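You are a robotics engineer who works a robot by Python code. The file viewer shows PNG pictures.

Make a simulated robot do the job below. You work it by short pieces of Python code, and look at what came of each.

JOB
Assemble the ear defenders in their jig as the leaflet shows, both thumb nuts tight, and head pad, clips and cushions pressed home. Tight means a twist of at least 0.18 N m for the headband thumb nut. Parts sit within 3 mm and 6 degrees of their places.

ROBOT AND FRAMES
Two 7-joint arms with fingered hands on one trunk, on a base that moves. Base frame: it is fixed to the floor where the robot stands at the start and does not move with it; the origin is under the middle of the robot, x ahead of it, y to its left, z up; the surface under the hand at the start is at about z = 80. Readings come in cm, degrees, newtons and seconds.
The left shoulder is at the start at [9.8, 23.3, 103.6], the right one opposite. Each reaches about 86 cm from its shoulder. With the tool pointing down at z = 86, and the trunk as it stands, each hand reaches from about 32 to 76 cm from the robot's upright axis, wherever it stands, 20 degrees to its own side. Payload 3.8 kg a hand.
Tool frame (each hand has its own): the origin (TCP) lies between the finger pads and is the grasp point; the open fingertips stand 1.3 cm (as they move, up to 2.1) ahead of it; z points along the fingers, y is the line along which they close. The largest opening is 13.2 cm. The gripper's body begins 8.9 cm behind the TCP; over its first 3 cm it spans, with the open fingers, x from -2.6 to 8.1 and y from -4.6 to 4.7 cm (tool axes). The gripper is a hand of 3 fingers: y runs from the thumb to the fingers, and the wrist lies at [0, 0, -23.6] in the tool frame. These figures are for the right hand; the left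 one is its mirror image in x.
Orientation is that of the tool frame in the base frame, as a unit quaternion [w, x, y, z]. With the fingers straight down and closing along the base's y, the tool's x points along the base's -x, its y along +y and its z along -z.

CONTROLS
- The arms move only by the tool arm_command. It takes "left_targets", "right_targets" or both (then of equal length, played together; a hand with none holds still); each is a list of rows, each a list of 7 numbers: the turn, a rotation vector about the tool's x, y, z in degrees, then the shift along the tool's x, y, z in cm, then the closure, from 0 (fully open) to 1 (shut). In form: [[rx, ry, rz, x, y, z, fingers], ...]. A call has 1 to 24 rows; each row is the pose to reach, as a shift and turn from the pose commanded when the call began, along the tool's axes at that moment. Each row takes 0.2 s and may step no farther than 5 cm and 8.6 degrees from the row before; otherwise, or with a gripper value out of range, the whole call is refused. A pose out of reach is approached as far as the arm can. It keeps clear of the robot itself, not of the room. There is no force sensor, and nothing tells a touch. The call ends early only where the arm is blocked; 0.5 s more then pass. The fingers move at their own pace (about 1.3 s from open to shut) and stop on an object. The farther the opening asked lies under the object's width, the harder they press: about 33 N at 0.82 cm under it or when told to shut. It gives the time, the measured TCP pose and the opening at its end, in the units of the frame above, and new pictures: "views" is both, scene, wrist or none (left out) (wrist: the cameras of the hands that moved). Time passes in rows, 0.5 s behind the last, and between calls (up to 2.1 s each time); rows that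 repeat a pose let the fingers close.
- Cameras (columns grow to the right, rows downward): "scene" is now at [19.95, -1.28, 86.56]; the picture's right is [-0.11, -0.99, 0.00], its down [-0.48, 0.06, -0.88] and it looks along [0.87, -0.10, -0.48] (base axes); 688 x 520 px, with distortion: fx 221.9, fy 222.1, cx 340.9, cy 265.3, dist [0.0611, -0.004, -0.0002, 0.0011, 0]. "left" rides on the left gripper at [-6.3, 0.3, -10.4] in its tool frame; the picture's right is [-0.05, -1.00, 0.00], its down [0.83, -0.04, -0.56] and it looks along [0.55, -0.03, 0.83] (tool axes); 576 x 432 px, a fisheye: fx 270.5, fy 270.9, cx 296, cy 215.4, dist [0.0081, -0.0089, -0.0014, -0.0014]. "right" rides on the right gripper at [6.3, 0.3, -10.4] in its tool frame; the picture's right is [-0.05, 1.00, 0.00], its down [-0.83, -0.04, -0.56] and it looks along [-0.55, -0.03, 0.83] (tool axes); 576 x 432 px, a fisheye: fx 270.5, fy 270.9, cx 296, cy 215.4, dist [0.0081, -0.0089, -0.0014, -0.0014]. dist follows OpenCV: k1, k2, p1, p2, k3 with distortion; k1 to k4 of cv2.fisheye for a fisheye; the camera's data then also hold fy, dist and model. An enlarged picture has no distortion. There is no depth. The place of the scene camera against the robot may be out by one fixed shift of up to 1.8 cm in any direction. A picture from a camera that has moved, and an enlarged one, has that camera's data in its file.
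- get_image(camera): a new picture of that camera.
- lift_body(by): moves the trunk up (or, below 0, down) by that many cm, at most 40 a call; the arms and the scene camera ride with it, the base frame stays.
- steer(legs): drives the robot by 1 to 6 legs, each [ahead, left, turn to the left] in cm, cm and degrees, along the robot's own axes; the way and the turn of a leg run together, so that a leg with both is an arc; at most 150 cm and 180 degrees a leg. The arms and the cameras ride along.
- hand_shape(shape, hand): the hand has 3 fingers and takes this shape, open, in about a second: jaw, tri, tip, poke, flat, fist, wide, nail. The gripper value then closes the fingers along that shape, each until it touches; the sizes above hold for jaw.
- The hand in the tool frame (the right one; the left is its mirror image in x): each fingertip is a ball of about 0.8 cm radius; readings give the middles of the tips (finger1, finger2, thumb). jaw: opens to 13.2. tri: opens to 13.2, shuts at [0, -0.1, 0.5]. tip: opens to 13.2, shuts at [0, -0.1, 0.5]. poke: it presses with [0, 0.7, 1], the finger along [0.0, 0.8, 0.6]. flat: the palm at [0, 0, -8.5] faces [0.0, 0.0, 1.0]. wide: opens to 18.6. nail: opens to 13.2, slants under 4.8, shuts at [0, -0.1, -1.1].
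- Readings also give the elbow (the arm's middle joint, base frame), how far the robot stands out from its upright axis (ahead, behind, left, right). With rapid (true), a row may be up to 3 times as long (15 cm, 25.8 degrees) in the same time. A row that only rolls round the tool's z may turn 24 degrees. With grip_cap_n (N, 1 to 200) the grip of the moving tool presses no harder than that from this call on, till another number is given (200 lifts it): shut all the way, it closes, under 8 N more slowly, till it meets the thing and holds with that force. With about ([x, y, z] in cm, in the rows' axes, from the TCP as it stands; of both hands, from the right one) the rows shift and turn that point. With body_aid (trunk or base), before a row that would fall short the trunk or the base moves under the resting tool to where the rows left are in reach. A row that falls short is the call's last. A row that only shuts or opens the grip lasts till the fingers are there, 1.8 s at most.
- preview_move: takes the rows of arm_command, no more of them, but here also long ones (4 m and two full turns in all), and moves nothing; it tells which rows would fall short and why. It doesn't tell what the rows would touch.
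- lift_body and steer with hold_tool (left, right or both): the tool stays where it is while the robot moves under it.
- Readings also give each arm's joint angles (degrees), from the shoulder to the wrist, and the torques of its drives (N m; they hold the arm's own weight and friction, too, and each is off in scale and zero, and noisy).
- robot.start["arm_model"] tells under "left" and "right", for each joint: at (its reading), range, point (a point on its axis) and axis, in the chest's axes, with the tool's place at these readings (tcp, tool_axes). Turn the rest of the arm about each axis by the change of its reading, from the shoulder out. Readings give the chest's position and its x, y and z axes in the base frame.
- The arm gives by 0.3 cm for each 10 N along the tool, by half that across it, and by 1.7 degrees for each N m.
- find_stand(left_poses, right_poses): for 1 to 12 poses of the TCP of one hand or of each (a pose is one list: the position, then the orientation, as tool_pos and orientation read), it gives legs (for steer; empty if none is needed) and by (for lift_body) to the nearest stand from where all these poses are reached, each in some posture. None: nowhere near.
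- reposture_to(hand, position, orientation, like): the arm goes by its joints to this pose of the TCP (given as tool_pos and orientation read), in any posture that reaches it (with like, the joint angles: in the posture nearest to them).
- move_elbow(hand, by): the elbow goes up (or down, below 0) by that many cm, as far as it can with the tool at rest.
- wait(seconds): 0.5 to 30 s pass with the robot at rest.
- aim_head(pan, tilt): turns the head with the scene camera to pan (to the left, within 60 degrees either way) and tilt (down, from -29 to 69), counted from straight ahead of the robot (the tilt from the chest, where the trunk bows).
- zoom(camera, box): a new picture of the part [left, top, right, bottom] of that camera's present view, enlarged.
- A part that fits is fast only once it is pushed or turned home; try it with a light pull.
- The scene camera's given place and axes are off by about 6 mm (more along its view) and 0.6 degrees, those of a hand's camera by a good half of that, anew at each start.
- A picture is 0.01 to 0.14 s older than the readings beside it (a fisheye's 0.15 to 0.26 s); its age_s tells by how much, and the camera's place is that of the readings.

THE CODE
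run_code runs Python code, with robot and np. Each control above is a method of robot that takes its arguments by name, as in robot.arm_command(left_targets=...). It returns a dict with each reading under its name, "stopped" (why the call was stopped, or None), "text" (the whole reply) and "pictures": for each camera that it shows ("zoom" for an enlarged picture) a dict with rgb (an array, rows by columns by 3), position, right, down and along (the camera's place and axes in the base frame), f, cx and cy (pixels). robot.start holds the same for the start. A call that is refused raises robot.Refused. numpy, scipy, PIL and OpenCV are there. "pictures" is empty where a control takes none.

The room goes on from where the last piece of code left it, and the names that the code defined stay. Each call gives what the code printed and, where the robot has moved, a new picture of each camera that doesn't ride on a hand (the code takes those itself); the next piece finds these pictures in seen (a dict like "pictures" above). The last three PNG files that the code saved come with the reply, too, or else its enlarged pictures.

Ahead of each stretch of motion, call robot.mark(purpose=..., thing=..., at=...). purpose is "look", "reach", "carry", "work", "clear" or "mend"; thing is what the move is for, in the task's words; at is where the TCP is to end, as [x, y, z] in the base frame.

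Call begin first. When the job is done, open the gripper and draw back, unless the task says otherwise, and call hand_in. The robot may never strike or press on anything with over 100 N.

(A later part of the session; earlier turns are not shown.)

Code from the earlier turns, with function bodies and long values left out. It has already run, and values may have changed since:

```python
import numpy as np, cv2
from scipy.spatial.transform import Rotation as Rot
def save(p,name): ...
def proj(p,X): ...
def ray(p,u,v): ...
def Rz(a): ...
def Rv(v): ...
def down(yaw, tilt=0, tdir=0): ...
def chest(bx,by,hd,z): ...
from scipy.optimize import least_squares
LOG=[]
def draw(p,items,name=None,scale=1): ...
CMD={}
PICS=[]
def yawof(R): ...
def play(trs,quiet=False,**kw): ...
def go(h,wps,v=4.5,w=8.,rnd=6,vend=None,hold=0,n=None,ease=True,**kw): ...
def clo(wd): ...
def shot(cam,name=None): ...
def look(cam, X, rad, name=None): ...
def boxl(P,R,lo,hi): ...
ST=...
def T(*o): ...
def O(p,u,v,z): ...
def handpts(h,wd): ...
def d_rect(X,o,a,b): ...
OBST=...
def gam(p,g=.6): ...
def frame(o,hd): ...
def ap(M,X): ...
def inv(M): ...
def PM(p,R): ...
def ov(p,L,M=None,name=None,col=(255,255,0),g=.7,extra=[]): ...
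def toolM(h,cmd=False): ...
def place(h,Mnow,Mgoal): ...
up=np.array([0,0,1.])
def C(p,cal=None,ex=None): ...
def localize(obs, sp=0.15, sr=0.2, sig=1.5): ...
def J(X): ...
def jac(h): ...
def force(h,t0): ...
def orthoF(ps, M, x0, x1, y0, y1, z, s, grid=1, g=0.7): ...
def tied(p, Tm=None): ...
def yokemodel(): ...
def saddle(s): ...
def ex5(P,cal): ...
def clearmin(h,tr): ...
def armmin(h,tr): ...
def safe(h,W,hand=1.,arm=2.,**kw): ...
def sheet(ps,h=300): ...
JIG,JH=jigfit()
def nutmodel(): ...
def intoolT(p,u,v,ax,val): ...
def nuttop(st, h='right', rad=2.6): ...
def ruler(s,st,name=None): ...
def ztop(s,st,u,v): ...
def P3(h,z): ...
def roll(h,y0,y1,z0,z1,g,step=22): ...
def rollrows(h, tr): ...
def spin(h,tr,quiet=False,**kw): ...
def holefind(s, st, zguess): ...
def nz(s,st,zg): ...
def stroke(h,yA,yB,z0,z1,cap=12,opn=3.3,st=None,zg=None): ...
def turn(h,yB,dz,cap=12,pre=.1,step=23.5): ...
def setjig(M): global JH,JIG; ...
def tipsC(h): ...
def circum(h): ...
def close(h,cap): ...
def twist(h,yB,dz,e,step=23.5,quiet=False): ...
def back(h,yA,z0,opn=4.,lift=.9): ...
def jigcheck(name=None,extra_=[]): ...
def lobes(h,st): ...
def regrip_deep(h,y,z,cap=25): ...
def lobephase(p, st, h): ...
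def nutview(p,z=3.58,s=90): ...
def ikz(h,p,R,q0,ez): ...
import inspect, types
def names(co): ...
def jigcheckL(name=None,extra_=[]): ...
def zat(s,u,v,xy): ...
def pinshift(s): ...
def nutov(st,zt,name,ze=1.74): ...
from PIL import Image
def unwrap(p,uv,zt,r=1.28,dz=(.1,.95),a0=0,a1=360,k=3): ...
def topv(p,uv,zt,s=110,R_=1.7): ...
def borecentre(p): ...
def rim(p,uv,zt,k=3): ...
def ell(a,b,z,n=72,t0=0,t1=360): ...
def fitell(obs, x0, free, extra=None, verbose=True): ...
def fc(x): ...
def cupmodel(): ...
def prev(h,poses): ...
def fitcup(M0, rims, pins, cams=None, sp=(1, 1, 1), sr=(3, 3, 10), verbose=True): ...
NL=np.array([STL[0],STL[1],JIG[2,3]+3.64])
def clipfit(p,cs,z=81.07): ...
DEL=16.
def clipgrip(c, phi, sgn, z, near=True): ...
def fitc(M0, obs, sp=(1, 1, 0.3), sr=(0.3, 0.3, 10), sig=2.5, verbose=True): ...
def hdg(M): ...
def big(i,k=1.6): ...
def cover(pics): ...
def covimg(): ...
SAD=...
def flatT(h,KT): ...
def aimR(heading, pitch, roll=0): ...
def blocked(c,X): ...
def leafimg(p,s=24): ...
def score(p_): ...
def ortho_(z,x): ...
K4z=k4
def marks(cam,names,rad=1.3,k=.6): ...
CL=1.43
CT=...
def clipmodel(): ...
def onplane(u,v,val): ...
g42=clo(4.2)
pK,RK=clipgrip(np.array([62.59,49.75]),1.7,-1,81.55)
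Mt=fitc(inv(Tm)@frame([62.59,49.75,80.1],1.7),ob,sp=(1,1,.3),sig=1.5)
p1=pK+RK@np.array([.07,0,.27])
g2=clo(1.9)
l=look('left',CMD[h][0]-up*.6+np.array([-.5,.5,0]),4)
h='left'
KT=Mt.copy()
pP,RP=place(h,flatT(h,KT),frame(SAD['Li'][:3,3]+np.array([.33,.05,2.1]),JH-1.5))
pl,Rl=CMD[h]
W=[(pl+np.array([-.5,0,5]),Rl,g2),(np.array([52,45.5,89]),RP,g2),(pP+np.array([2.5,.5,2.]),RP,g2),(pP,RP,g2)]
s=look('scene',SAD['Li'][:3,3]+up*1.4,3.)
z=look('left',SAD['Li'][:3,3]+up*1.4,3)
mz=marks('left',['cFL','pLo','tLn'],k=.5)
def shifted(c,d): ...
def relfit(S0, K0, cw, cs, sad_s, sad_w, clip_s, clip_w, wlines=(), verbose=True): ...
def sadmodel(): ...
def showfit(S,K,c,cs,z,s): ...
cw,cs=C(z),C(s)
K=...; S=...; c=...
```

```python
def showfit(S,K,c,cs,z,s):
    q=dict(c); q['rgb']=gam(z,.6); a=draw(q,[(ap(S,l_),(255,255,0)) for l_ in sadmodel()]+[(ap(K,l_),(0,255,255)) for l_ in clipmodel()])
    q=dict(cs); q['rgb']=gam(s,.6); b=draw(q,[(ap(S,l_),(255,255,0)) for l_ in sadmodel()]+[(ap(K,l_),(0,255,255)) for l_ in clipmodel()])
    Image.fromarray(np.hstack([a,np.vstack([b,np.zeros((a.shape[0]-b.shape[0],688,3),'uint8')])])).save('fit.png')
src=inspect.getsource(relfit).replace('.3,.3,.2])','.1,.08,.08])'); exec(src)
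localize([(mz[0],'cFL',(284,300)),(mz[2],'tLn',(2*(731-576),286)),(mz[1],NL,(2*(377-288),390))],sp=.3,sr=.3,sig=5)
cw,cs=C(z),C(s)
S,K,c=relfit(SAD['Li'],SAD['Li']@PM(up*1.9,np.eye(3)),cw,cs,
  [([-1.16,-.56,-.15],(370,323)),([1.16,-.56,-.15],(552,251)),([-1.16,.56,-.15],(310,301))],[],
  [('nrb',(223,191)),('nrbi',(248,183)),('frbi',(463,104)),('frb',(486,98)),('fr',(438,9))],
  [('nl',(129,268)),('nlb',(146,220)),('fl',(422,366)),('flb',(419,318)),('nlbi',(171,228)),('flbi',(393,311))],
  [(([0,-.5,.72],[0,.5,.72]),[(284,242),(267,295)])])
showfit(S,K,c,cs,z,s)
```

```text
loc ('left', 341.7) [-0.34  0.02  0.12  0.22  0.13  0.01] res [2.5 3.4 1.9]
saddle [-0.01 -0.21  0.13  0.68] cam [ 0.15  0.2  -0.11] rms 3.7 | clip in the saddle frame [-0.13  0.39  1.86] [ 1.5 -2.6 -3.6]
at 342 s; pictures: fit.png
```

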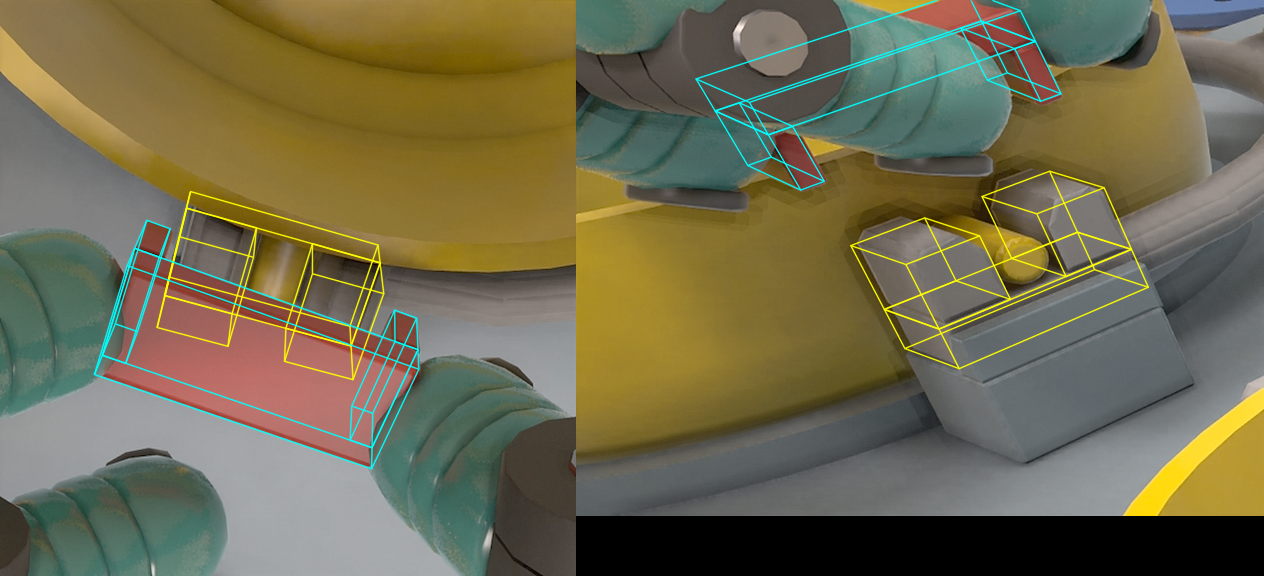

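```python
h='left'
def nudge(h,centre,dx,dy,dz,dh):
    p,R=CMD[h]; Q=Rz(dh); c_=np.array([centre[0],centre[1],p[2]]); return c_+Q@(p-c_)+Rz(JH)@np.array([dx,dy,dz]),Q@R
p1,R1=nudge(h,ap(toolM(h,True),[-.56,0,0]),.17,-.17,-1.05,3.3); t0=ST['left_joint torques']
go(h,[(p1,R1,g2)],v=.6,hold=2); force(h,t0)
s=look('scene',SAD['Li'][:3,3]+up*1.,2.6); save(gam(s,.7),'s.png')
z=look('left',SAD['Li'][:3,3]+up*1.2,2.6); save(gam(z,.6),'z.png')
```

```text
left [39.08 40.68 85.46] yaw 101.0 z [-0.003 -0.    -1.   ] w 2.12 | off [-0.03 -0.02  0.05] [-0.02  0.16  0.05]
   q [84.2, 104.7, -73.0, 141.9, -90.5, 70.9, 75.3] tq [5.16, 5.42, 5.91, -0.31, -0.09, 0.02, -0.14] elb [24.15, 64.73, 118.77]
   t 342.8 base [4.88, 12.04, -4.7] chest [7.43, 11.64, 111.25] out [82.2, 28.0, 61.8, 35.9] stopped None
   push on the world ~ [0. 0. 0.] N; dtq [ 0.05  0.31  0.17  0.44 -0.14 -0.04  0.05]
at 343 s; pictures: scene, s.png, z.png
```

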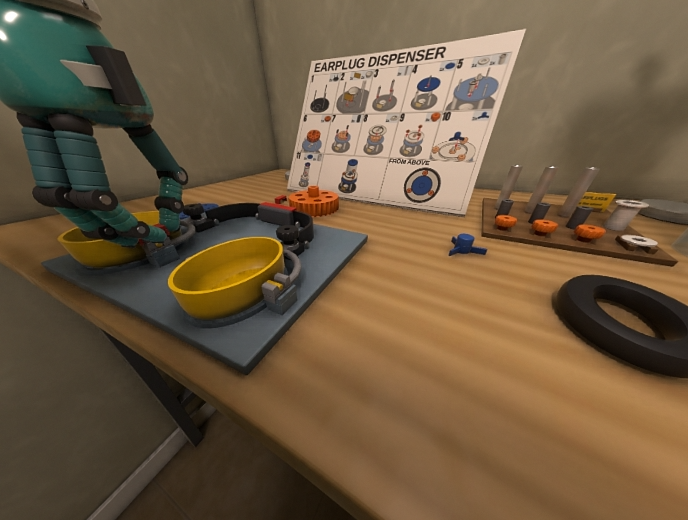

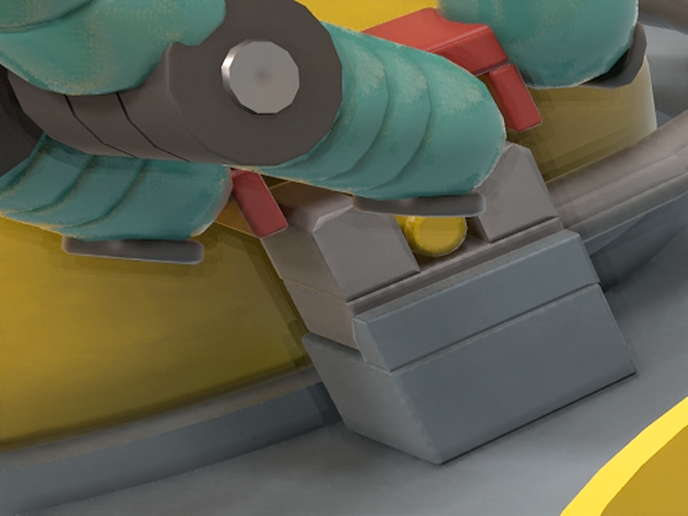

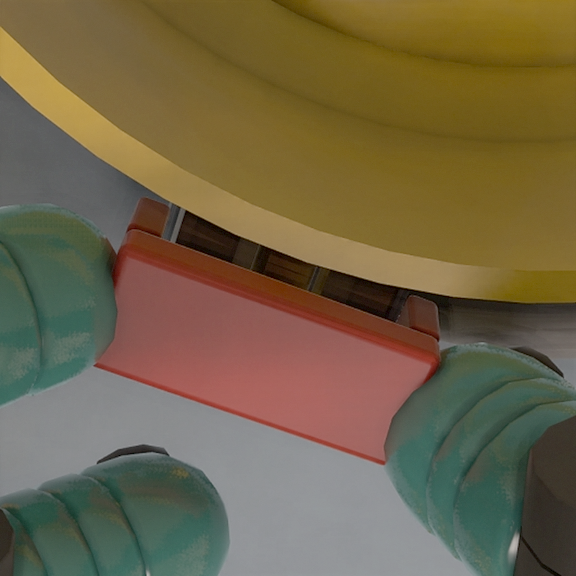

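```python
cw,cs=C(z),C(s)
src=inspect.getsource(relfit) if False else src
exec(src.replace('.1,.08,.08])','.4,.4,.15])').replace('[.12,.12,.05,.6,','[.08,.05,.05,.5,'))
rimL=lambda sg,x1,x2:([x1,sg*(4.67-3.86*np.sqrt(1-x1*x1/25)),1.6],[x2,sg*(4.67-3.86*np.sqrt(1-x2*x2/25)),1.6])
S,K,c=relfit(SAD['Li'],SAD['Li']@PM(up*.8,np.eye(3)),cw,cs,
  [([-1.16,-.56,-.15],(347,302)),([1.16,-.56,-.15],(557,216)),([-1.16,.56,-.15],(283,279))],[],
  [('nrb',(259,238)),('nrbi',(288,228)),('frbi',(518,133)),('frb',(543,124)),('fr',(490,26))],
  [('nl',(121,247)),('nlb',(141,197)),('fl',(441,360)),('flb',(437,303)),('nlbi',(169,206)),('flbi',(409,294))],
  [(([0,-.5,.72],[0,.5,.72]),[(290,257),(283,282)]),(rimL(1,-.3,.3),[(293,260),(270,252),(320,268)])])
showfit(S,K,c,cs,z,s)
```

```text
saddle [0.09 0.03 0.04 0.48] cam [-0.19  0.33 -0.05] rms 3.4 | clip in the saddle frame [-0.09  0.02  0.9 ] [ 1.6 -2.4 -0.1]
at 343 s; pictures: fit.png
```

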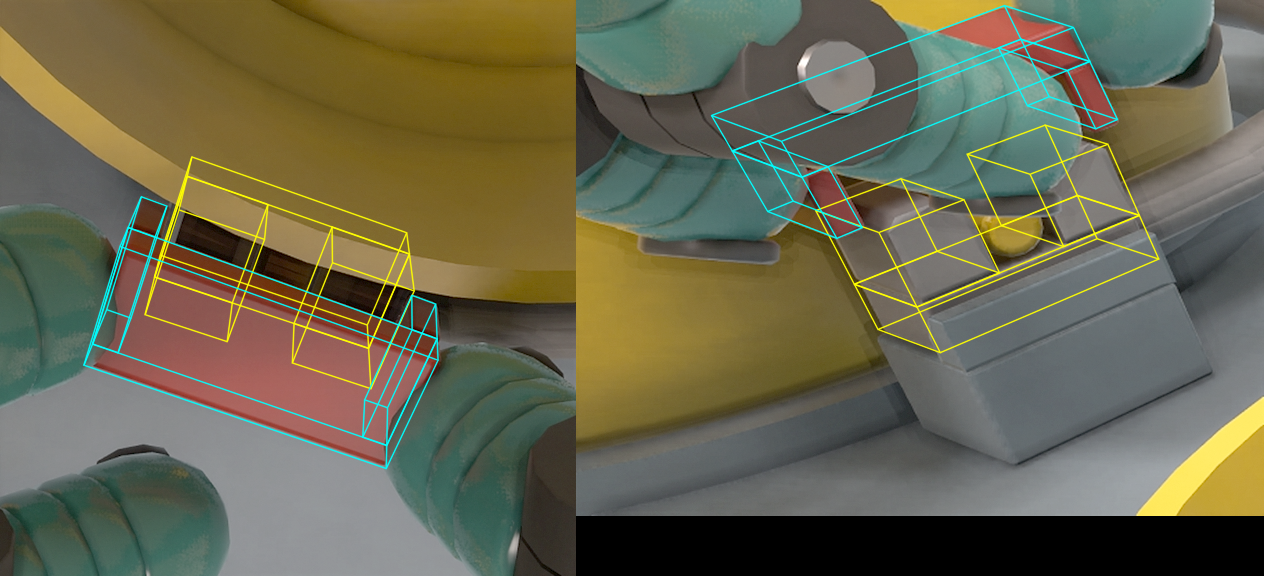

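```python
h='left'; p1,R1=nudge(h,ap(toolM(h,True),[-.56,0,0]),.07,-.04,-.15,0); t0=ST['left_joint torques']
p2=p1-up*.68
play({h:[(p1,R1,g2),(p1-up*.25,R1,g2),(p1-up*.5,R1,g2),(p2,R1,g2),(p2,R1,g2)]}); F=force(h,t0)
s=look('scene',SAD['Li'][:3,3]+up*.6,2.6); save(gam(s,.7),'s.png')
z=look('left',SAD['Li'][:3,3]+up*1.,2.6); save(gam(z,.6),'z.png')
```

```text
left [39.13 40.51 84.64] yaw 101.0 z [-0.002  0.001 -1.   ] w 2.12 | off [-0.05 -0.14  0.06] [ 0.07  0.09 -0.02]
   q [83.2, 103.9, -73.5, 141.7, -92.1, 70.2, 75.8] tq [4.53, 6.43, 5.5, -0.55, -0.12, 0.1, -0.2] elb [24.59, 64.54, 118.66]
   t 344.0 base [4.88, 12.04, -4.7] chest [7.42, 11.63, 111.26] out [82.2, 28.0, 61.8, 35.9] stopped None
   push on the world ~ [-0.  0. -1.] N; dtq [-0.63  1.01 -0.41 -0.24 -0.03  0.08 -0.06]
at 344 s; pictures: scene, s.png, z.png
```

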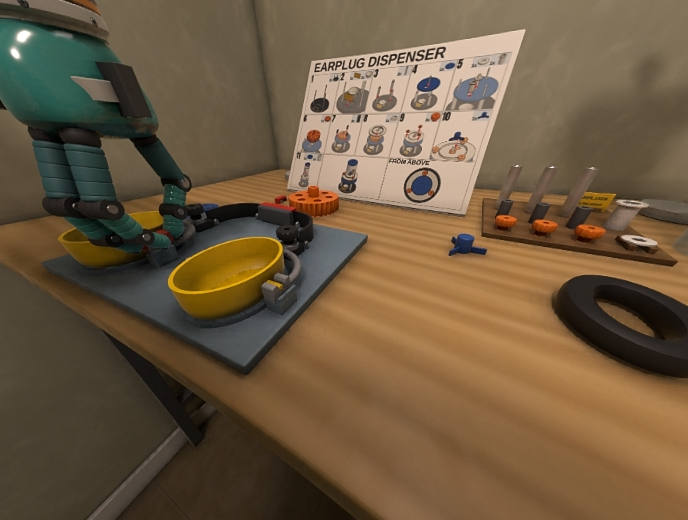

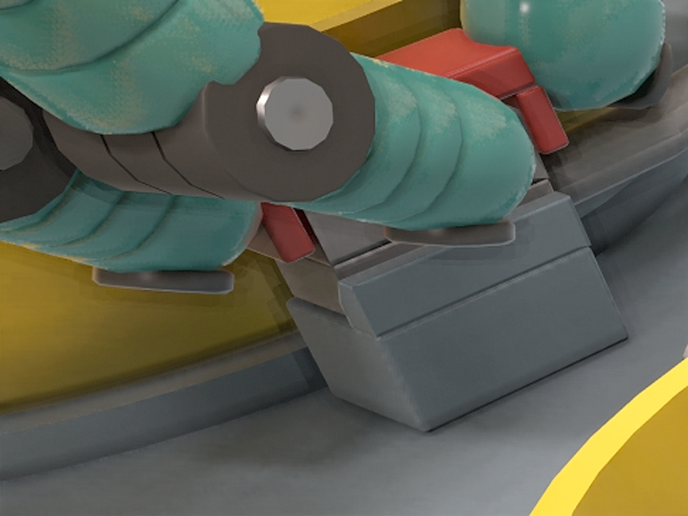

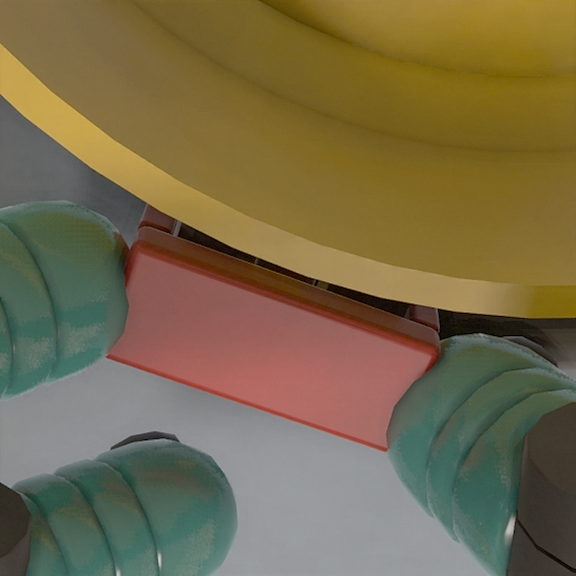

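```python
h='left'; g35=clo(3.5); gq=clo(.35)
robot.mark(purpose='work',thing='clip',at=(p2+up*1.).tolist())
p3=p2+Rz(JH)@np.array([.3,-.3,1.55])
play({h:[(p2,R1,g35),(p2+up*.8,R1,g35),(p2+up*1.55,R1,g35),(p3,R1,gq),(p3,R1,gq),(p3,R1,gq)]},grip_cap_n=25); print(ST['left_fingertips'])
s=look('scene',SAD['Li'][:3,3]+up*.8,2.6); save(gam(s,.7),'s.png')
z=look('left',SAD['Li'][:3,3]+up*1.,2.6); save(gam(z,.6),'z.png')
```

```text
left [39.35 40.28 86.26] yaw 101.0 z [-0.002  0.001 -1.   ] w 1.51 | off [-0.09 -0.04  0.13] [ 0.07  0.09 -0.02]
   q [84.9, 104.0, -71.7, 141.6, -89.1, 72.3, 75.6] tq [4.87, 6.32, 6.03, -0.34, -0.12, -0.05, -0.17] elb [24.74, 64.66, 119.05]
   t 346.5 base [4.88, 12.04, -4.7] chest [7.43, 11.64, 111.25] out [82.2, 28.0, 61.7, 35.9] stopped None
[[-1.2, 1.51, 0.5], [1.17, 1.51, 0.57], [0.01, -1.49, 0.39]]
at 347 s; pictures: scene, s.png, z.png
```

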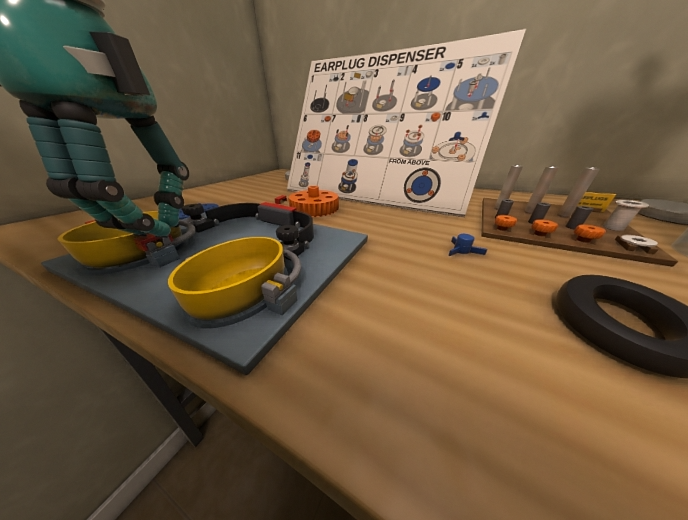

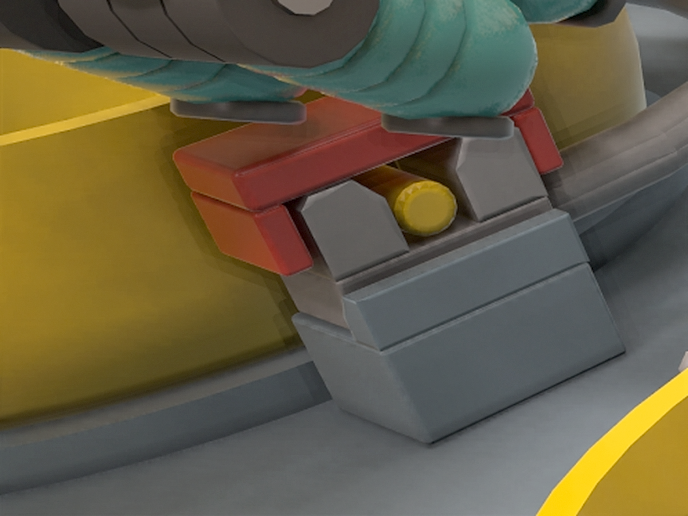

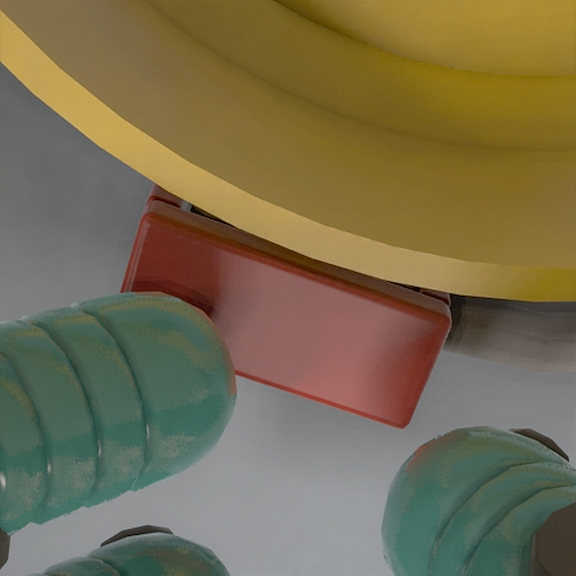

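```python
h='left'; t0=ST['left_joint torques']; sPre=s
play({h:[(p3,R1,.995)]+[(p3-up*d_,R1,.995) for d_ in (.25,.55,.85,1.15,1.45,1.45)]}); F=force(h,t0); print(ST['left_fingertips'])
s=look('scene',SAD['Li'][:3,3]+up*.8,2.6); save(gam(s,.7),'s.png')
z=look('left',SAD['Li'][:3,3]+up*1.,2.6); save(gam(z,.6),'z.png')
```

```text
left [39.38 40.18 85.55] yaw 101.0 z [ 0.004  0.007 -1.   ] w 0.0 | off [-0.06 -0.14  0.87] [ 0.43 -0.2   0.05]
   q [83.8, 103.4, -71.9, 141.5, -90.8, 71.8, 76.4] tq [0.34, 2.67, 0.8, -0.13, -0.12, -0.24, -0.13] elb [24.78, 64.64, 118.52]
   t 348.6 base [4.88, 12.04, -4.7] chest [7.41, 11.58, 111.38] out [82.1, 28.0, 61.5, 36.0] stopped None
   push on the world ~ [  0.  -1. -23.] N; dtq [-4.53 -3.65 -5.23  0.21  0.   -0.19  0.04]
[[-1.2, 0.13, 0.28], [1.21, 0.23, 0.4], [0.02, -0.04, 0.12]]
at 349 s; pictures: scene, s.png, z.png
```

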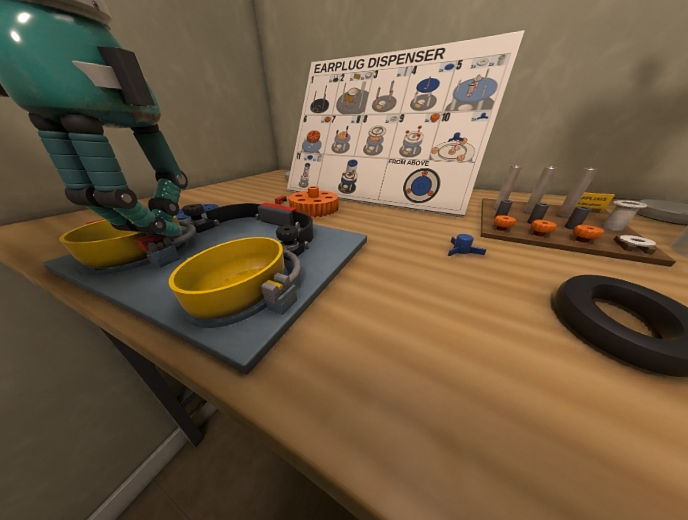

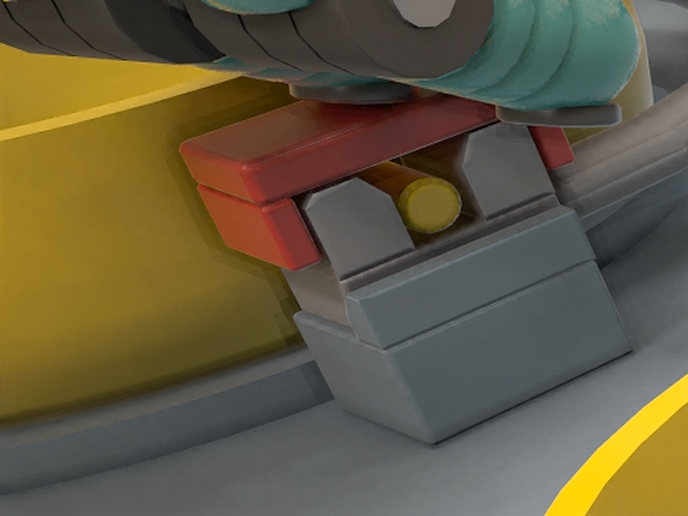

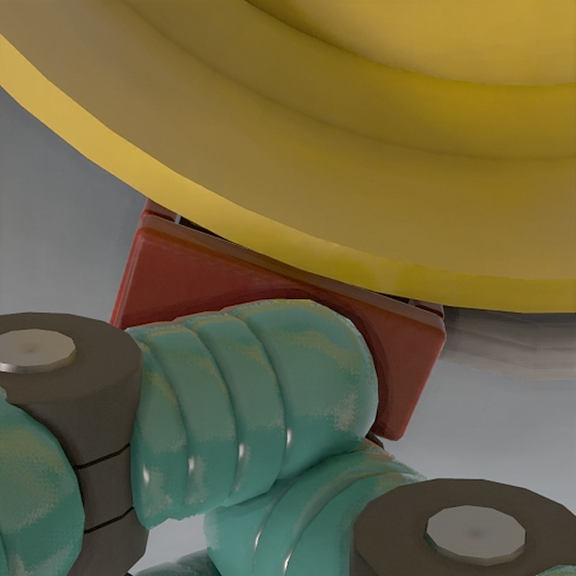

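```python
h='left'; p_,R=CMD[h]
play({h:[(p_-up*.2,R,.995),(p_-up*.2,R,.995)]},quiet=True); force(h,t0)
pK,RK=clipgrip(np.array([66.58+.48,43.72+.12]),-2.2,1,83.9)
W=[(p_+up*3.6,R,clo(1.)),(np.array([50,42.5,89]),down(88),g42),(pK+np.array([-3,-.3,3]),RK,g42),(pK,RK,g42)]
tr=safe(h,W); robot.mark(purpose='reach',thing='clip',at=[66.6,43.7,81.4])
go(h,W,hold=2); print(ST['left_fingertips'])
zk=look('left',[66.7,43.7,80.8],2.4); save(gam(zk,.8),'zk.png')
s=look('scene',SAD['Li'][:3,3]+up*.6,2.6); save(gam(s,.7),'s.png')
r=shot('right'); za=look('right',[72,-36,95],14); save(gam(za,.6),'za.png')
```

```text
push on the world ~ [  1.  -1. -28.] N; dtq [-5.2  -4.45 -6.42 -0.38 -0.08 -0.28  0.  ]
9 rows; clear {'wheel': (1.7, 7, [1.1, -3.7, 0.5])}
arm {} ikerr 0.00 q end [ 92.  69. -72.  69. -87.  82.   8.] q6/7 range [73.  8.] [84. 75.] elb [ 39.  55. 111.]
left [67.11 44.41 83.95] yaw 71.9 z [-0.003 -0.007 -1.   ] w 4.1 | off [-0.14  0.    0.05] [-0.39  0.14  0.06]
   q [93.4, 70.1, -73.3, 70.6, -85.8, 82.1, 8.3] tq [12.68, 7.21, 6.95, -0.24, -0.15, -0.12, -0.07] elb [39.48, 54.76, 111.41]
   t 351.4 base [4.88, 12.04, -4.7] chest [7.65, 11.58, 110.99] out [82.2, 28.0, 52.7, 35.9] stopped None
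[[-1.18, 2.91, 0.56], [1.12, 2.85, 0.49], [-0.02, -3.05, 0.43]]
at 351 s; pictures: scene, zk.png, s.png, za.png
```

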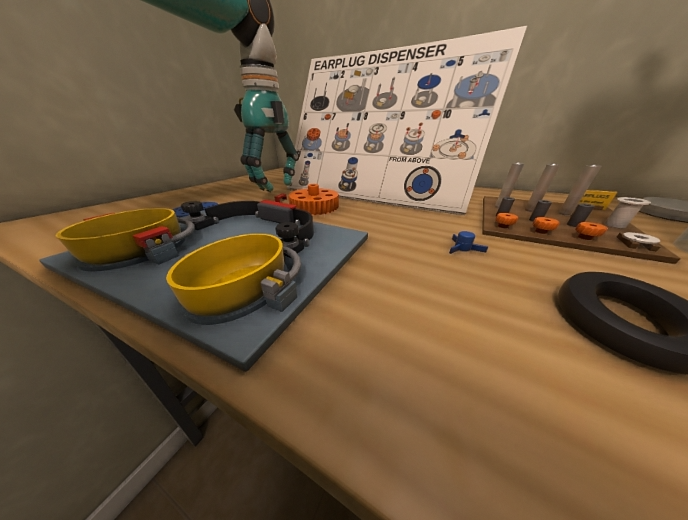

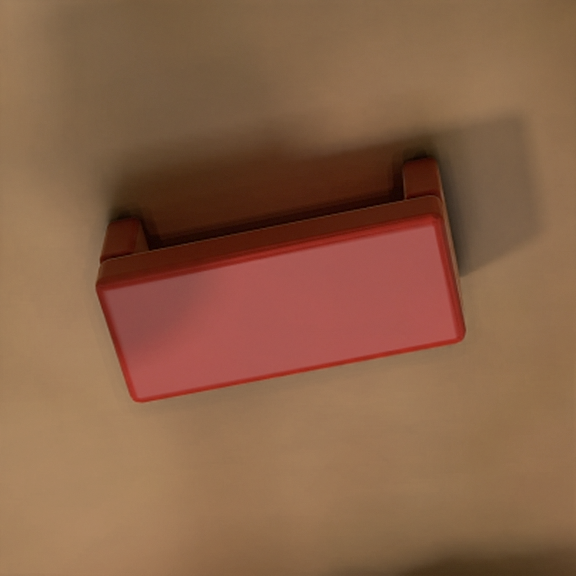

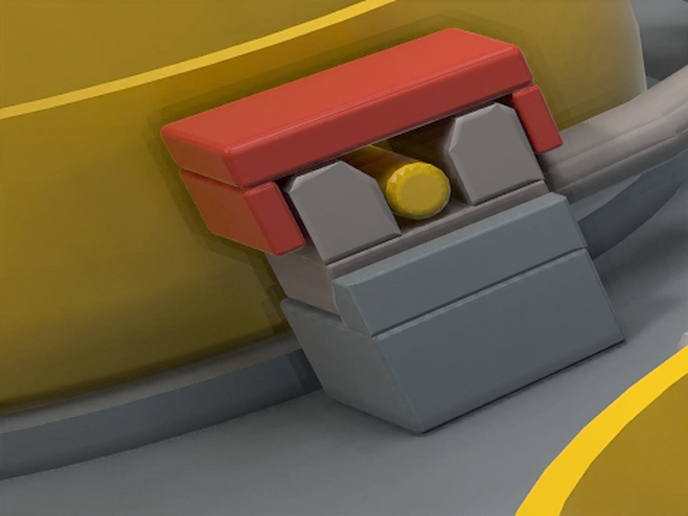

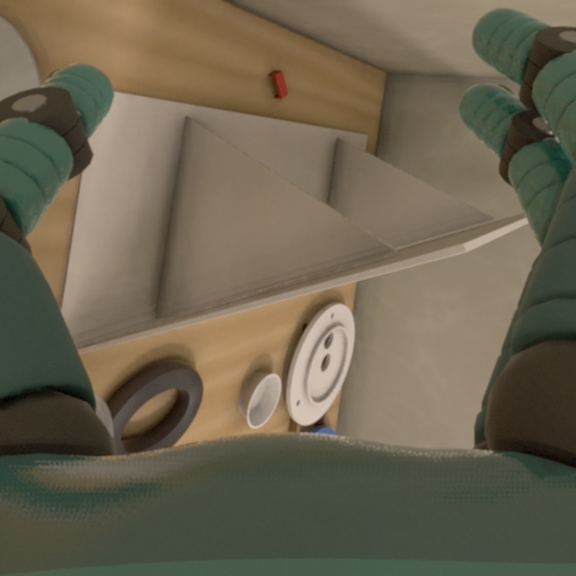

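```python
ZA4=za
h='left'; c=tied(zk); MK=fitc(frame([67.06,43.84,80.05],-2.2),[(c,CT[k],uv) for k,uv in dict(nl=(95,285),nr=(134,404),fr=(467,339),fl=(442,212),nlb=(110,218),flb=(436,157)).items()],sp=(1,1,.15))
zt=.5*MK[2,3]+.5*80.03
pK,RK=clipgrip(MK[:3,3],hdg(MK),1,zt+1.33); print(pK); t0=ST['left_joint torques']
play({h:[(pK+up*1.6,RK,g42),(pK+up*.7,RK,g42),(pK+up*.2,RK,g42),(pK,RK,g42),(pK,RK,g42),(pK,RK,g42)]}); force(h,t0)
l=look('left',[66.7,43.7,80.8],4); save(gam(l,.7),'l.png')
```

```text
fit [ 0.04 -0.04 -0.07  0.18 -0.07 -0.88] +- [0.01 0.03 0.07 0.29 0.29 0.37] res [5.7 1.  2.2 1.8 5.8 0.5] -> [67.1  43.8  79.98] hd -3.1
[67.29281277 44.3705977  81.33725157]
left [67.2  44.43 81.37] yaw 70.9 z [-0.002 -0.001 -1.   ] w 4.09 | off [-0.09  0.06  0.03] [-0.07  0.09 -0.04]
   q [91.3, 68.7, -73.7, 69.5, -86.7, 79.6, 7.0] tq [12.44, 7.21, 6.55, -0.88, 0.01, 0.09, -0.19] elb [39.71, 54.69, 110.29]
   t 352.7 base [4.88, 12.04, -4.7] chest [7.65, 11.58, 110.99] out [82.2, 28.0, 52.4, 35.9] stopped None
   push on the world ~ [-1. -0. -0.] N; dtq [-0.24  0.   -0.4  -0.64  0.16  0.21 -0.12]
at 353 s; pictures: scene, l.png
```

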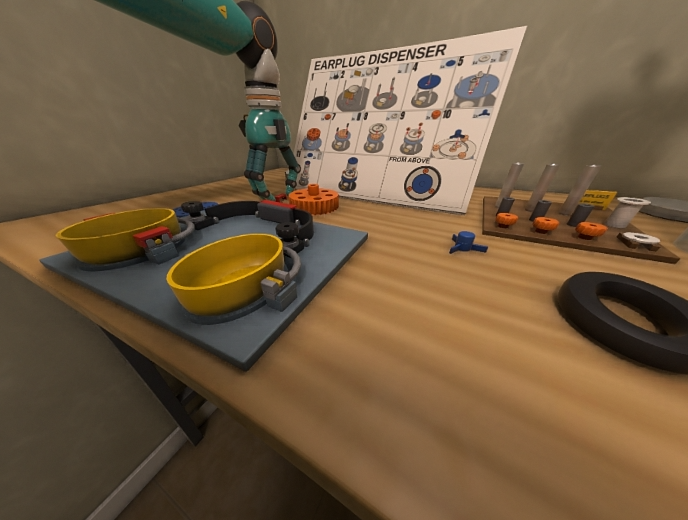

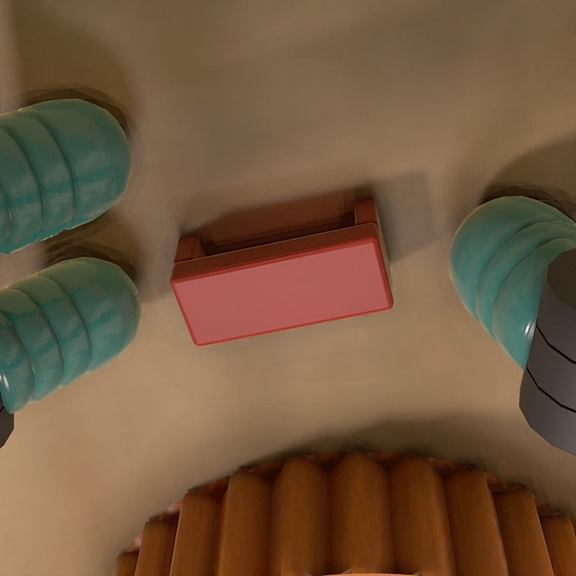

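```python
h='left'; c=tied(l,np.eye(4)); Tm=toolM('left',True)
ob=[(c,CT[k],uv) for k,uv in dict(nl=(170,282),nr=(195,347),fr=(395,306),fl=(379,236),nlb=(180,238),flb=(374,197)).items()]
Mt=fitc(inv(Tm)@frame(MK[:3,3],hdg(MK)),ob,sp=(1,1,.2),sig=1.5)
print('ends in tool',ap(Mt,[-1.4,0,1.]).round(2),ap(Mt,[1.4,0,1.]).round(2),'bottom z',Mt[2,3].round(2))
d=np.array([Mt[0,3]-.6,Mt[1,3]*.5,np.clip(Mt[2,3]-1.36,0,.2)]); print(d); p1=pK+RK@d
play({h:[(p1,RK,g42),(p1,RK,g2),(p1,RK,g2),(p1,RK,g2)]},grip_cap_n=8,quiet=True); force(h,t0); print(ST['left_fingertips'])
robot.mark(purpose='carry',thing='clip',at=(SAD['Ri'][:3,3]+up*1.5).tolist())
play({h:[(p1+up*.5,RK,g2),(p1+up*1.1,RK,g2),(p1+up*1.1,RK,g2),(p1+up*1.1,RK,g2)]}); print(ST['left_fingertips'])
l=look('left',CMD[h][0]-up*.6+np.array([-.5,-.5,0]),4); save(gam(l,.7),'l.png')
```

```text
fit [-0.09 -0.05  0.01  0.16  0.05  0.55] +- [0.01 0.03 0.06 0.29 0.29 0.39] res [3.5 2.4 2.6 1.8 1.4 0.3] -> [0.68 0.08 1.34] hd -106.6
ends in tool [1.08 1.42 0.34] [ 0.28 -1.27  0.34] bottom z 1.34
[0.07804397 0.03766352 0.        ]
   push on the world ~ [-0.  0. -0.] N; dtq [ 0.13 -0.57 -0.15 -0.67 -0.02  0.07 -0.12]
[[-1.23, 1.53, 0.29], [1.2, 2.09, 0.54], [0.06, -1.93, 0.27]]
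left [67.24 44.29 82.65] yaw 70.9 z [-0.002 -0.001 -1.   ] w 2.57 | off [ 0.01 -0.02  0.21] [-0.07  0.09 -0.04]
   q [92.2, 69.2, -73.4, 70.1, -86.4, 80.7, 7.3] tq [13.47, 7.43, 7.7, -0.62, -0.08, 0.08, -0.11] elb [39.73, 54.91, 110.76]
   t 354.9 base [4.88, 12.04, -4.7] chest [7.66, 11.58, 110.99] out [82.2, 28.0, 52.5, 35.9] stopped None
[[-1.23, 1.53, 0.29], [1.2, 2.09, 0.54], [0.06, -1.93, 0.27]]
at 355 s; pictures: scene, l.png
```

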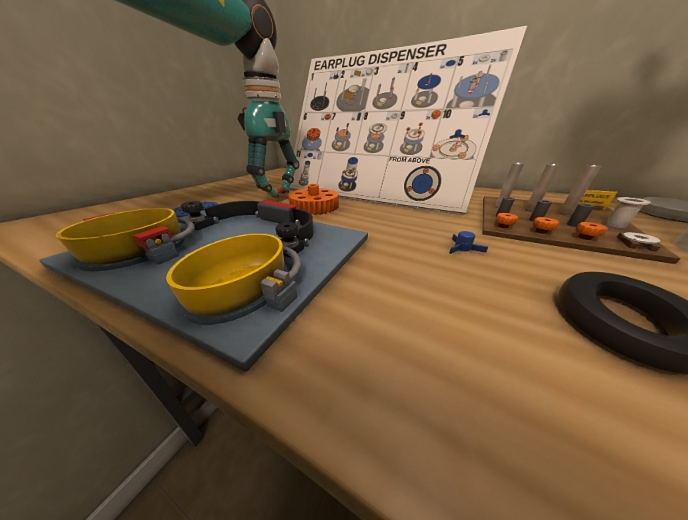

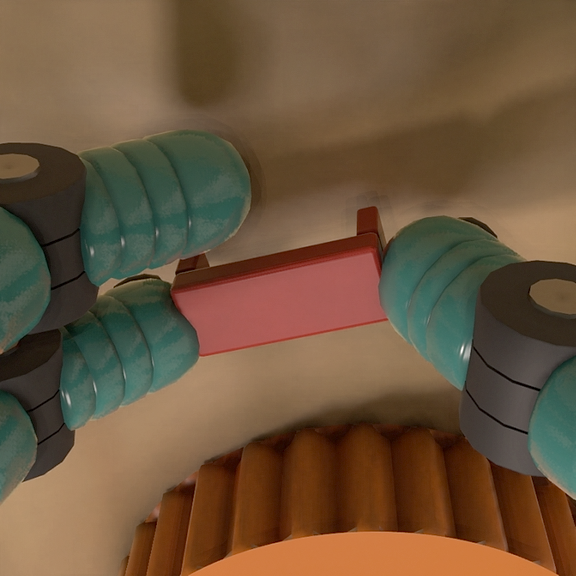

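```python
a_,b_=PICS[2],PICS[199]
TLc=T((ZA4,465,247),(b_,500/1.6,201/1.6),(a_,313/1.8,553/1.8)); print('top-left',TLc)
print('top-right',T((a_,57/1.8,548/1.8),(b_,672/1.6,222/1.6)))
print('bot-left',T((a_,346/1.8,376/1.8),(b_,559/1.6,392/1.6)))
f1,f1f,f2=O(ZA4,187,118,80.3),O(ZA4,158,318,80.3),O(ZA4,338,139,80.3); print(f1,f1f,f2)
cz=C(ZA4); nrm=np.cross(f1-f1f,up); nrm/=np.linalg.norm(nrm); o=np.array(cz['position'])
d=ray(cz,393,250); print('strut apex',(o+d*((f1-o)@nrm)/(d@nrm)).round(1))
P4=np.array([O(K4z,u,v,81.05) for u,v in ((262,232),(293,209),(322,326),(291,348))]); print(P4,P4.mean(0),np.degrees(np.arctan2(*((P4[0]+P4[1]-P4[2]-P4[3])[1::-1]))))
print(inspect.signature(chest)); 
for z_ in (118,114,111,106,101,96,90): cp,cR=chest(0,0,0,z_); print(z_,np.round(cp,1),round(np.degrees(np.arcsin(-cR[2,0]))),(cp+cR@np.array([3.4,-23.25,3.37])).round(1))
seenz={}
for L_ in LOG:
    bx,by,hd=L_['robot x, y, heading']; cp=Rz(-hd)@(np.array(L_['chest position'])-np.array([bx,by,0])); seenz[round(cp[2])]=(cp.round(1).tolist(),round(np.degrees(np.arcsin(-L_['chest axes'][0][2]))))
print(seenz); print(len(handpts('right',4)),np.round(handpts('right',4),1).tolist())
```

```text
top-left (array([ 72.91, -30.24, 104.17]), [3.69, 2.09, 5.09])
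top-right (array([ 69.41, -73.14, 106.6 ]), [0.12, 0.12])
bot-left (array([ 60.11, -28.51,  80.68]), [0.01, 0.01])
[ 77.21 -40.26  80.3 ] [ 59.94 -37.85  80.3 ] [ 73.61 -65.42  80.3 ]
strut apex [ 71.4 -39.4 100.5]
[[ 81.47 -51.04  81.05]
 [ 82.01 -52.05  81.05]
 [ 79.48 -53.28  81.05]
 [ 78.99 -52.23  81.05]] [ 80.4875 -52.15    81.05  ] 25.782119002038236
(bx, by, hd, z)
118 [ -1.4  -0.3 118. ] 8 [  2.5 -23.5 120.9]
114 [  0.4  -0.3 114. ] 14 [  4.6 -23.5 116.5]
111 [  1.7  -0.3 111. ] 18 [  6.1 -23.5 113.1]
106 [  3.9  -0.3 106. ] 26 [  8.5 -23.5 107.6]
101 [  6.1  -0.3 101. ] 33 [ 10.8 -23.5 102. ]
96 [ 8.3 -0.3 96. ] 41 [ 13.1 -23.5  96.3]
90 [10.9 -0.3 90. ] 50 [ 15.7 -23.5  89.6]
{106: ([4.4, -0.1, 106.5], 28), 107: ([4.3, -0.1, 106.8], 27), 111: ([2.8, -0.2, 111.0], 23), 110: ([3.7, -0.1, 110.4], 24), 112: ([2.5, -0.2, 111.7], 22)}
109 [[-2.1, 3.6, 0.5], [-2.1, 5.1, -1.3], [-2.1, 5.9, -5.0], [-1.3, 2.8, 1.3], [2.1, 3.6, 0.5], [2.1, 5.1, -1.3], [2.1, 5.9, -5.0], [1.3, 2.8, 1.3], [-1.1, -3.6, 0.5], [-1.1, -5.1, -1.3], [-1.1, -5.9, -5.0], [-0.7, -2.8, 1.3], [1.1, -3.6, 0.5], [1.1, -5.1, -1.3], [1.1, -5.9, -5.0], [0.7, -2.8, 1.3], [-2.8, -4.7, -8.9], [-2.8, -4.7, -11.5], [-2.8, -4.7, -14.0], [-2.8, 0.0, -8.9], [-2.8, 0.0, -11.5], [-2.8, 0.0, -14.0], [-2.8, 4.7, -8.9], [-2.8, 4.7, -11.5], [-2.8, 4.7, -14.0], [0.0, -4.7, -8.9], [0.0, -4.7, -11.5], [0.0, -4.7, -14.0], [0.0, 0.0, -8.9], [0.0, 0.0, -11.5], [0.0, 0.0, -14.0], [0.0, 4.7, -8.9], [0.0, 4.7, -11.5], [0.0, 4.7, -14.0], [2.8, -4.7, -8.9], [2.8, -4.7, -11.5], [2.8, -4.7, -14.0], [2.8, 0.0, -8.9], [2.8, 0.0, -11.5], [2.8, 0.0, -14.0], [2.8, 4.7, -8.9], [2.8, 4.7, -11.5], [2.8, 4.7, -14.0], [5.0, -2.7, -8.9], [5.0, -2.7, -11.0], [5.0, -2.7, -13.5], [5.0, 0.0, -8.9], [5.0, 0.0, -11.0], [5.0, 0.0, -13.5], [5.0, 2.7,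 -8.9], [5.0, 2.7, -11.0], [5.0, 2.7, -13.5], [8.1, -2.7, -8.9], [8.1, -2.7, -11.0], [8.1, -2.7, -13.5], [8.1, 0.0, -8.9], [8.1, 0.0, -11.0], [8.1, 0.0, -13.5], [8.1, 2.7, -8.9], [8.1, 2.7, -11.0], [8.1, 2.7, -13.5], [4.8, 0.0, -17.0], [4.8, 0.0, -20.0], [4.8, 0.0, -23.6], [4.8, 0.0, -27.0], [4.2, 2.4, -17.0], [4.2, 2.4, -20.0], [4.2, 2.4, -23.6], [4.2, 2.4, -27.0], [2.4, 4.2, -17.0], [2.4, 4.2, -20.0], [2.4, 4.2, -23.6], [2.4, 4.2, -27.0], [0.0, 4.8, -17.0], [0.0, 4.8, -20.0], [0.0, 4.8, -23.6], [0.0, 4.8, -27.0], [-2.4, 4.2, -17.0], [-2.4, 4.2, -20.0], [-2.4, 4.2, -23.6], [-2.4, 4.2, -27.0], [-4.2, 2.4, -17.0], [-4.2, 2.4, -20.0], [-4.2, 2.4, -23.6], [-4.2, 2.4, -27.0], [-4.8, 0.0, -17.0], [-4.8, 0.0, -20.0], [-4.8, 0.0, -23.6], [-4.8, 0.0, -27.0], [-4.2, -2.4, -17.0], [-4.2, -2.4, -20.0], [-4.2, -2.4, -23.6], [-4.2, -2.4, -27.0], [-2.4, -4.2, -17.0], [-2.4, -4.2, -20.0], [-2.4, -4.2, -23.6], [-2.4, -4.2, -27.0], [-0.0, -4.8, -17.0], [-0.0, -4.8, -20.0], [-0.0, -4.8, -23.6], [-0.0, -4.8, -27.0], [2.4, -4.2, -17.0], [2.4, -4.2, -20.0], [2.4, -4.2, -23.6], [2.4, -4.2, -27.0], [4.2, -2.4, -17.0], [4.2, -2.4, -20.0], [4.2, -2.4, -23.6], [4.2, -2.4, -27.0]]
at 355 s; pictures: none, as the robot has not moved
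```

```python
print('top-left',T((ZA4,465,247),(b_,500/1.6,201/1.6)))
def d_seg(X,a,b):
    a,b=np.array(a,float),np.array(b,float); t=np.clip((X-a)@(b-a)/((b-a)@(b-a)),0,1); return np.linalg.norm(X-a-t[:,None]*(b-a),axis=1)
def d_tri(X,a,b,c):
    a,b,c=[np.array(v,float) for v in(a,b,c)]; n_=np.cross(b-a,c-a); n_/=np.linalg.norm(n_); hgt=(X-a)@n_; P=X-hgt[:,None]*n_
    ins=np.ones(len(X),bool)
    for u,v in((a,b),(b,c),(c,a)): ins&=np.cross(v-u,P-u)@n_>=0
    return np.where(ins,np.abs(hgt),np.min([d_seg(X,a,b),d_seg(X,b,c),d_seg(X,c,a)],0))
OBST['Rleaf']=lambda X:d_rect(X,(60.1,-28.6,80),(54.4,-71.2,80),(75.2,-30.6,106.6))-.3
OBST['strut1']=lambda X:d_tri(X,(77.3,-40.2,80.3),(59.9,-37.8,80.3),(71.4,-39.4,100.5))-.2
OBST['strut2']=lambda X:d_tri(X,(73.8,-65.4,80.3),(56.4,-63,80.3),(68,-64.6,100.5))-.2
OBST['rwall']=lambda X:(X-np.array([69.9,-77.2,0]))@np.array([.13,.9915,0])
print([float(OBST['back'](np.array([v]))[0].round(2)) for v in ([89.14,-35.84,80],[82.95,-78.75,80],[92.61,-12.05,80])])
def chest2(bx,by,hd,z):
    bow=np.interp(z,[100.5,106.5,111,118],[33,28,23,13]); x=np.interp(z,[100.5,106.5,111,118],[6.3,4.4,2.8,-.5])
    return np.array([bx,by,0])+Rz(hd)@np.array([x,-.2,z]),Rz(hd)@Rv(np.array([0,bow,0]))
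print(robot.start['chest position'],robot.start['chest axes'])
K4=np.array([80.5,-52.15,81.0])
def tiltgrip(P,gam_,th):
    # the left hand leans th degrees about a level pinch line and points along heading gam_; thumb and lower finger are level
    z=np.array([np.cos(np.radians(gam_))*np.sin(np.radians(th)),np.sin(np.radians(gam_))*np.sin(np.radians(th)),-np.cos(np.radians(th))])
    e_=np.array([np.cos(np.radians(gam_+90)),np.sin(np.radians(gam_+90)),0]); R=np.c_[np.cross(e_,z),e_,z]@Rz(DEL)
    return np.array(P)-R@np.array([.6,0,.42]),R
def bodypts(wd):
    X=handpts('left',wd); keep=~((np.abs(X[:,2]+14)<.1)&(np.abs(X[:,1])>4)); X=X[keep]
    X=X[X[:,2]>-15]; t=np.radians(np.arange(0,360,30))
    ring=lambda a,b,z:np.c_[a*np.cos(t),b*np.sin(t),np.full(12,z)]
    return np.r_[X,ring(3,4.4,-14),ring(3.6,3.6,-17),ring(3.8,3.8,-20),ring(4.8,4.8,-23.6),ring(4.8,4.8,-26)]
for gm in(-92,-95,-98):
  for th in(52,58,63):
    p,R=tiltgrip(K4,gm,th); X=p+bodypts(4.4)@R.T
    print(gm,th,'wrist',(p-R[:,2]*23.6).round(1),{k:round(float(f(X).min()),1) for k,f in OBST.items() if f(X).min()<6},'low',X[:,2].min().round(1),np.round(R@np.array([1.2,2.1,0])-R@np.array([0,-2.1,0]),2))
```

```text
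top-left (array([ 75.49, -31.35, 106.59]), [0.01, 0.01])
[0.58, 1.04, 0.29]
[5.14, -0.09, 102.5] [[0.8578, 0.0, -0.514], [0.0, 1.0, 0.0], [0.514, 0.0, 0.8578]]
-92 52 wrist [ 81.  -33.6  96.2] {'back': 1.3, 'Rleaf': 4.9, 'strut1': 1.1} low 79.7 [ 4.37 -0.16  0.  ]
-92 58 wrist [ 81.  -32.1  94.2] {'back': 1.3, 'Rleaf': 5.8, 'strut1': 0.7} low 79.7 [ 4.37 -0.15  0.  ]
-92 63 wrist [ 81.1 -31.   92.4] {'back': 1.3, 'strut1': 0.4} low 79.6 [ 4.37 -0.15  0.  ]
-95 52 wrist [ 82.  -33.6  96.2] {'back': 1.0, 'Rleaf': 5.7, 'strut1': 1.6} low 79.7 [ 4.35 -0.38  0.  ]
-95 58 wrist [ 82.1 -32.1  94.2] {'back': 1.0, 'strut1': 1.3} low 79.7 [ 4.35 -0.38  0.  ]
-95 63 wrist [ 82.2 -31.1  92.4] {'back': 1.1, 'strut1': 1.1} low 79.6 [ 4.35 -0.38  0.  ]
-98 52 wrist [ 82.9 -33.7  96.2] {'back': 0.8, 'strut1': 2.2} low 79.7 [ 4.33 -0.61  0.  ]
-98 58 wrist [ 83.1 -32.3  94.2] {'back': 0.8, 'strut1': 1.9} low 79.7 [ 4.33 -0.61  0.  ]
-98 63 wrist [ 83.3 -31.2  92.4] {'back': 0.8, 'strut1': 1.5} low 79.6 [ 4.33 -0.61  0.  ]
at 355 s; pictures: none, as the robot has not moved
```

```python
pp=[p_ for p_ in PICS if p_['cam']=='left' and p_['f']<300 and abs(p_['st']['t']-352.7)<.2][0]
Image.fromarray(cv2.resize(np.asarray(gam(pp,.6)).astype('uint8'),None,fx=1.8,fy=1.8,interpolation=cv2.INTER_CUBIC)).save('a.png')
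s=look('scene',CMD['left'][0]+up*12,15); ov(s,[],None,'s.png',g=.6,extra=[(X_,(255,255,0)) for X_ in CMD['left'][0]+np.array([-.45,-.1,-.1])+bodypts(2.6)@CMD['left'][1].T])
```

```text
at 355 s; pictures: a.png, s.png
```

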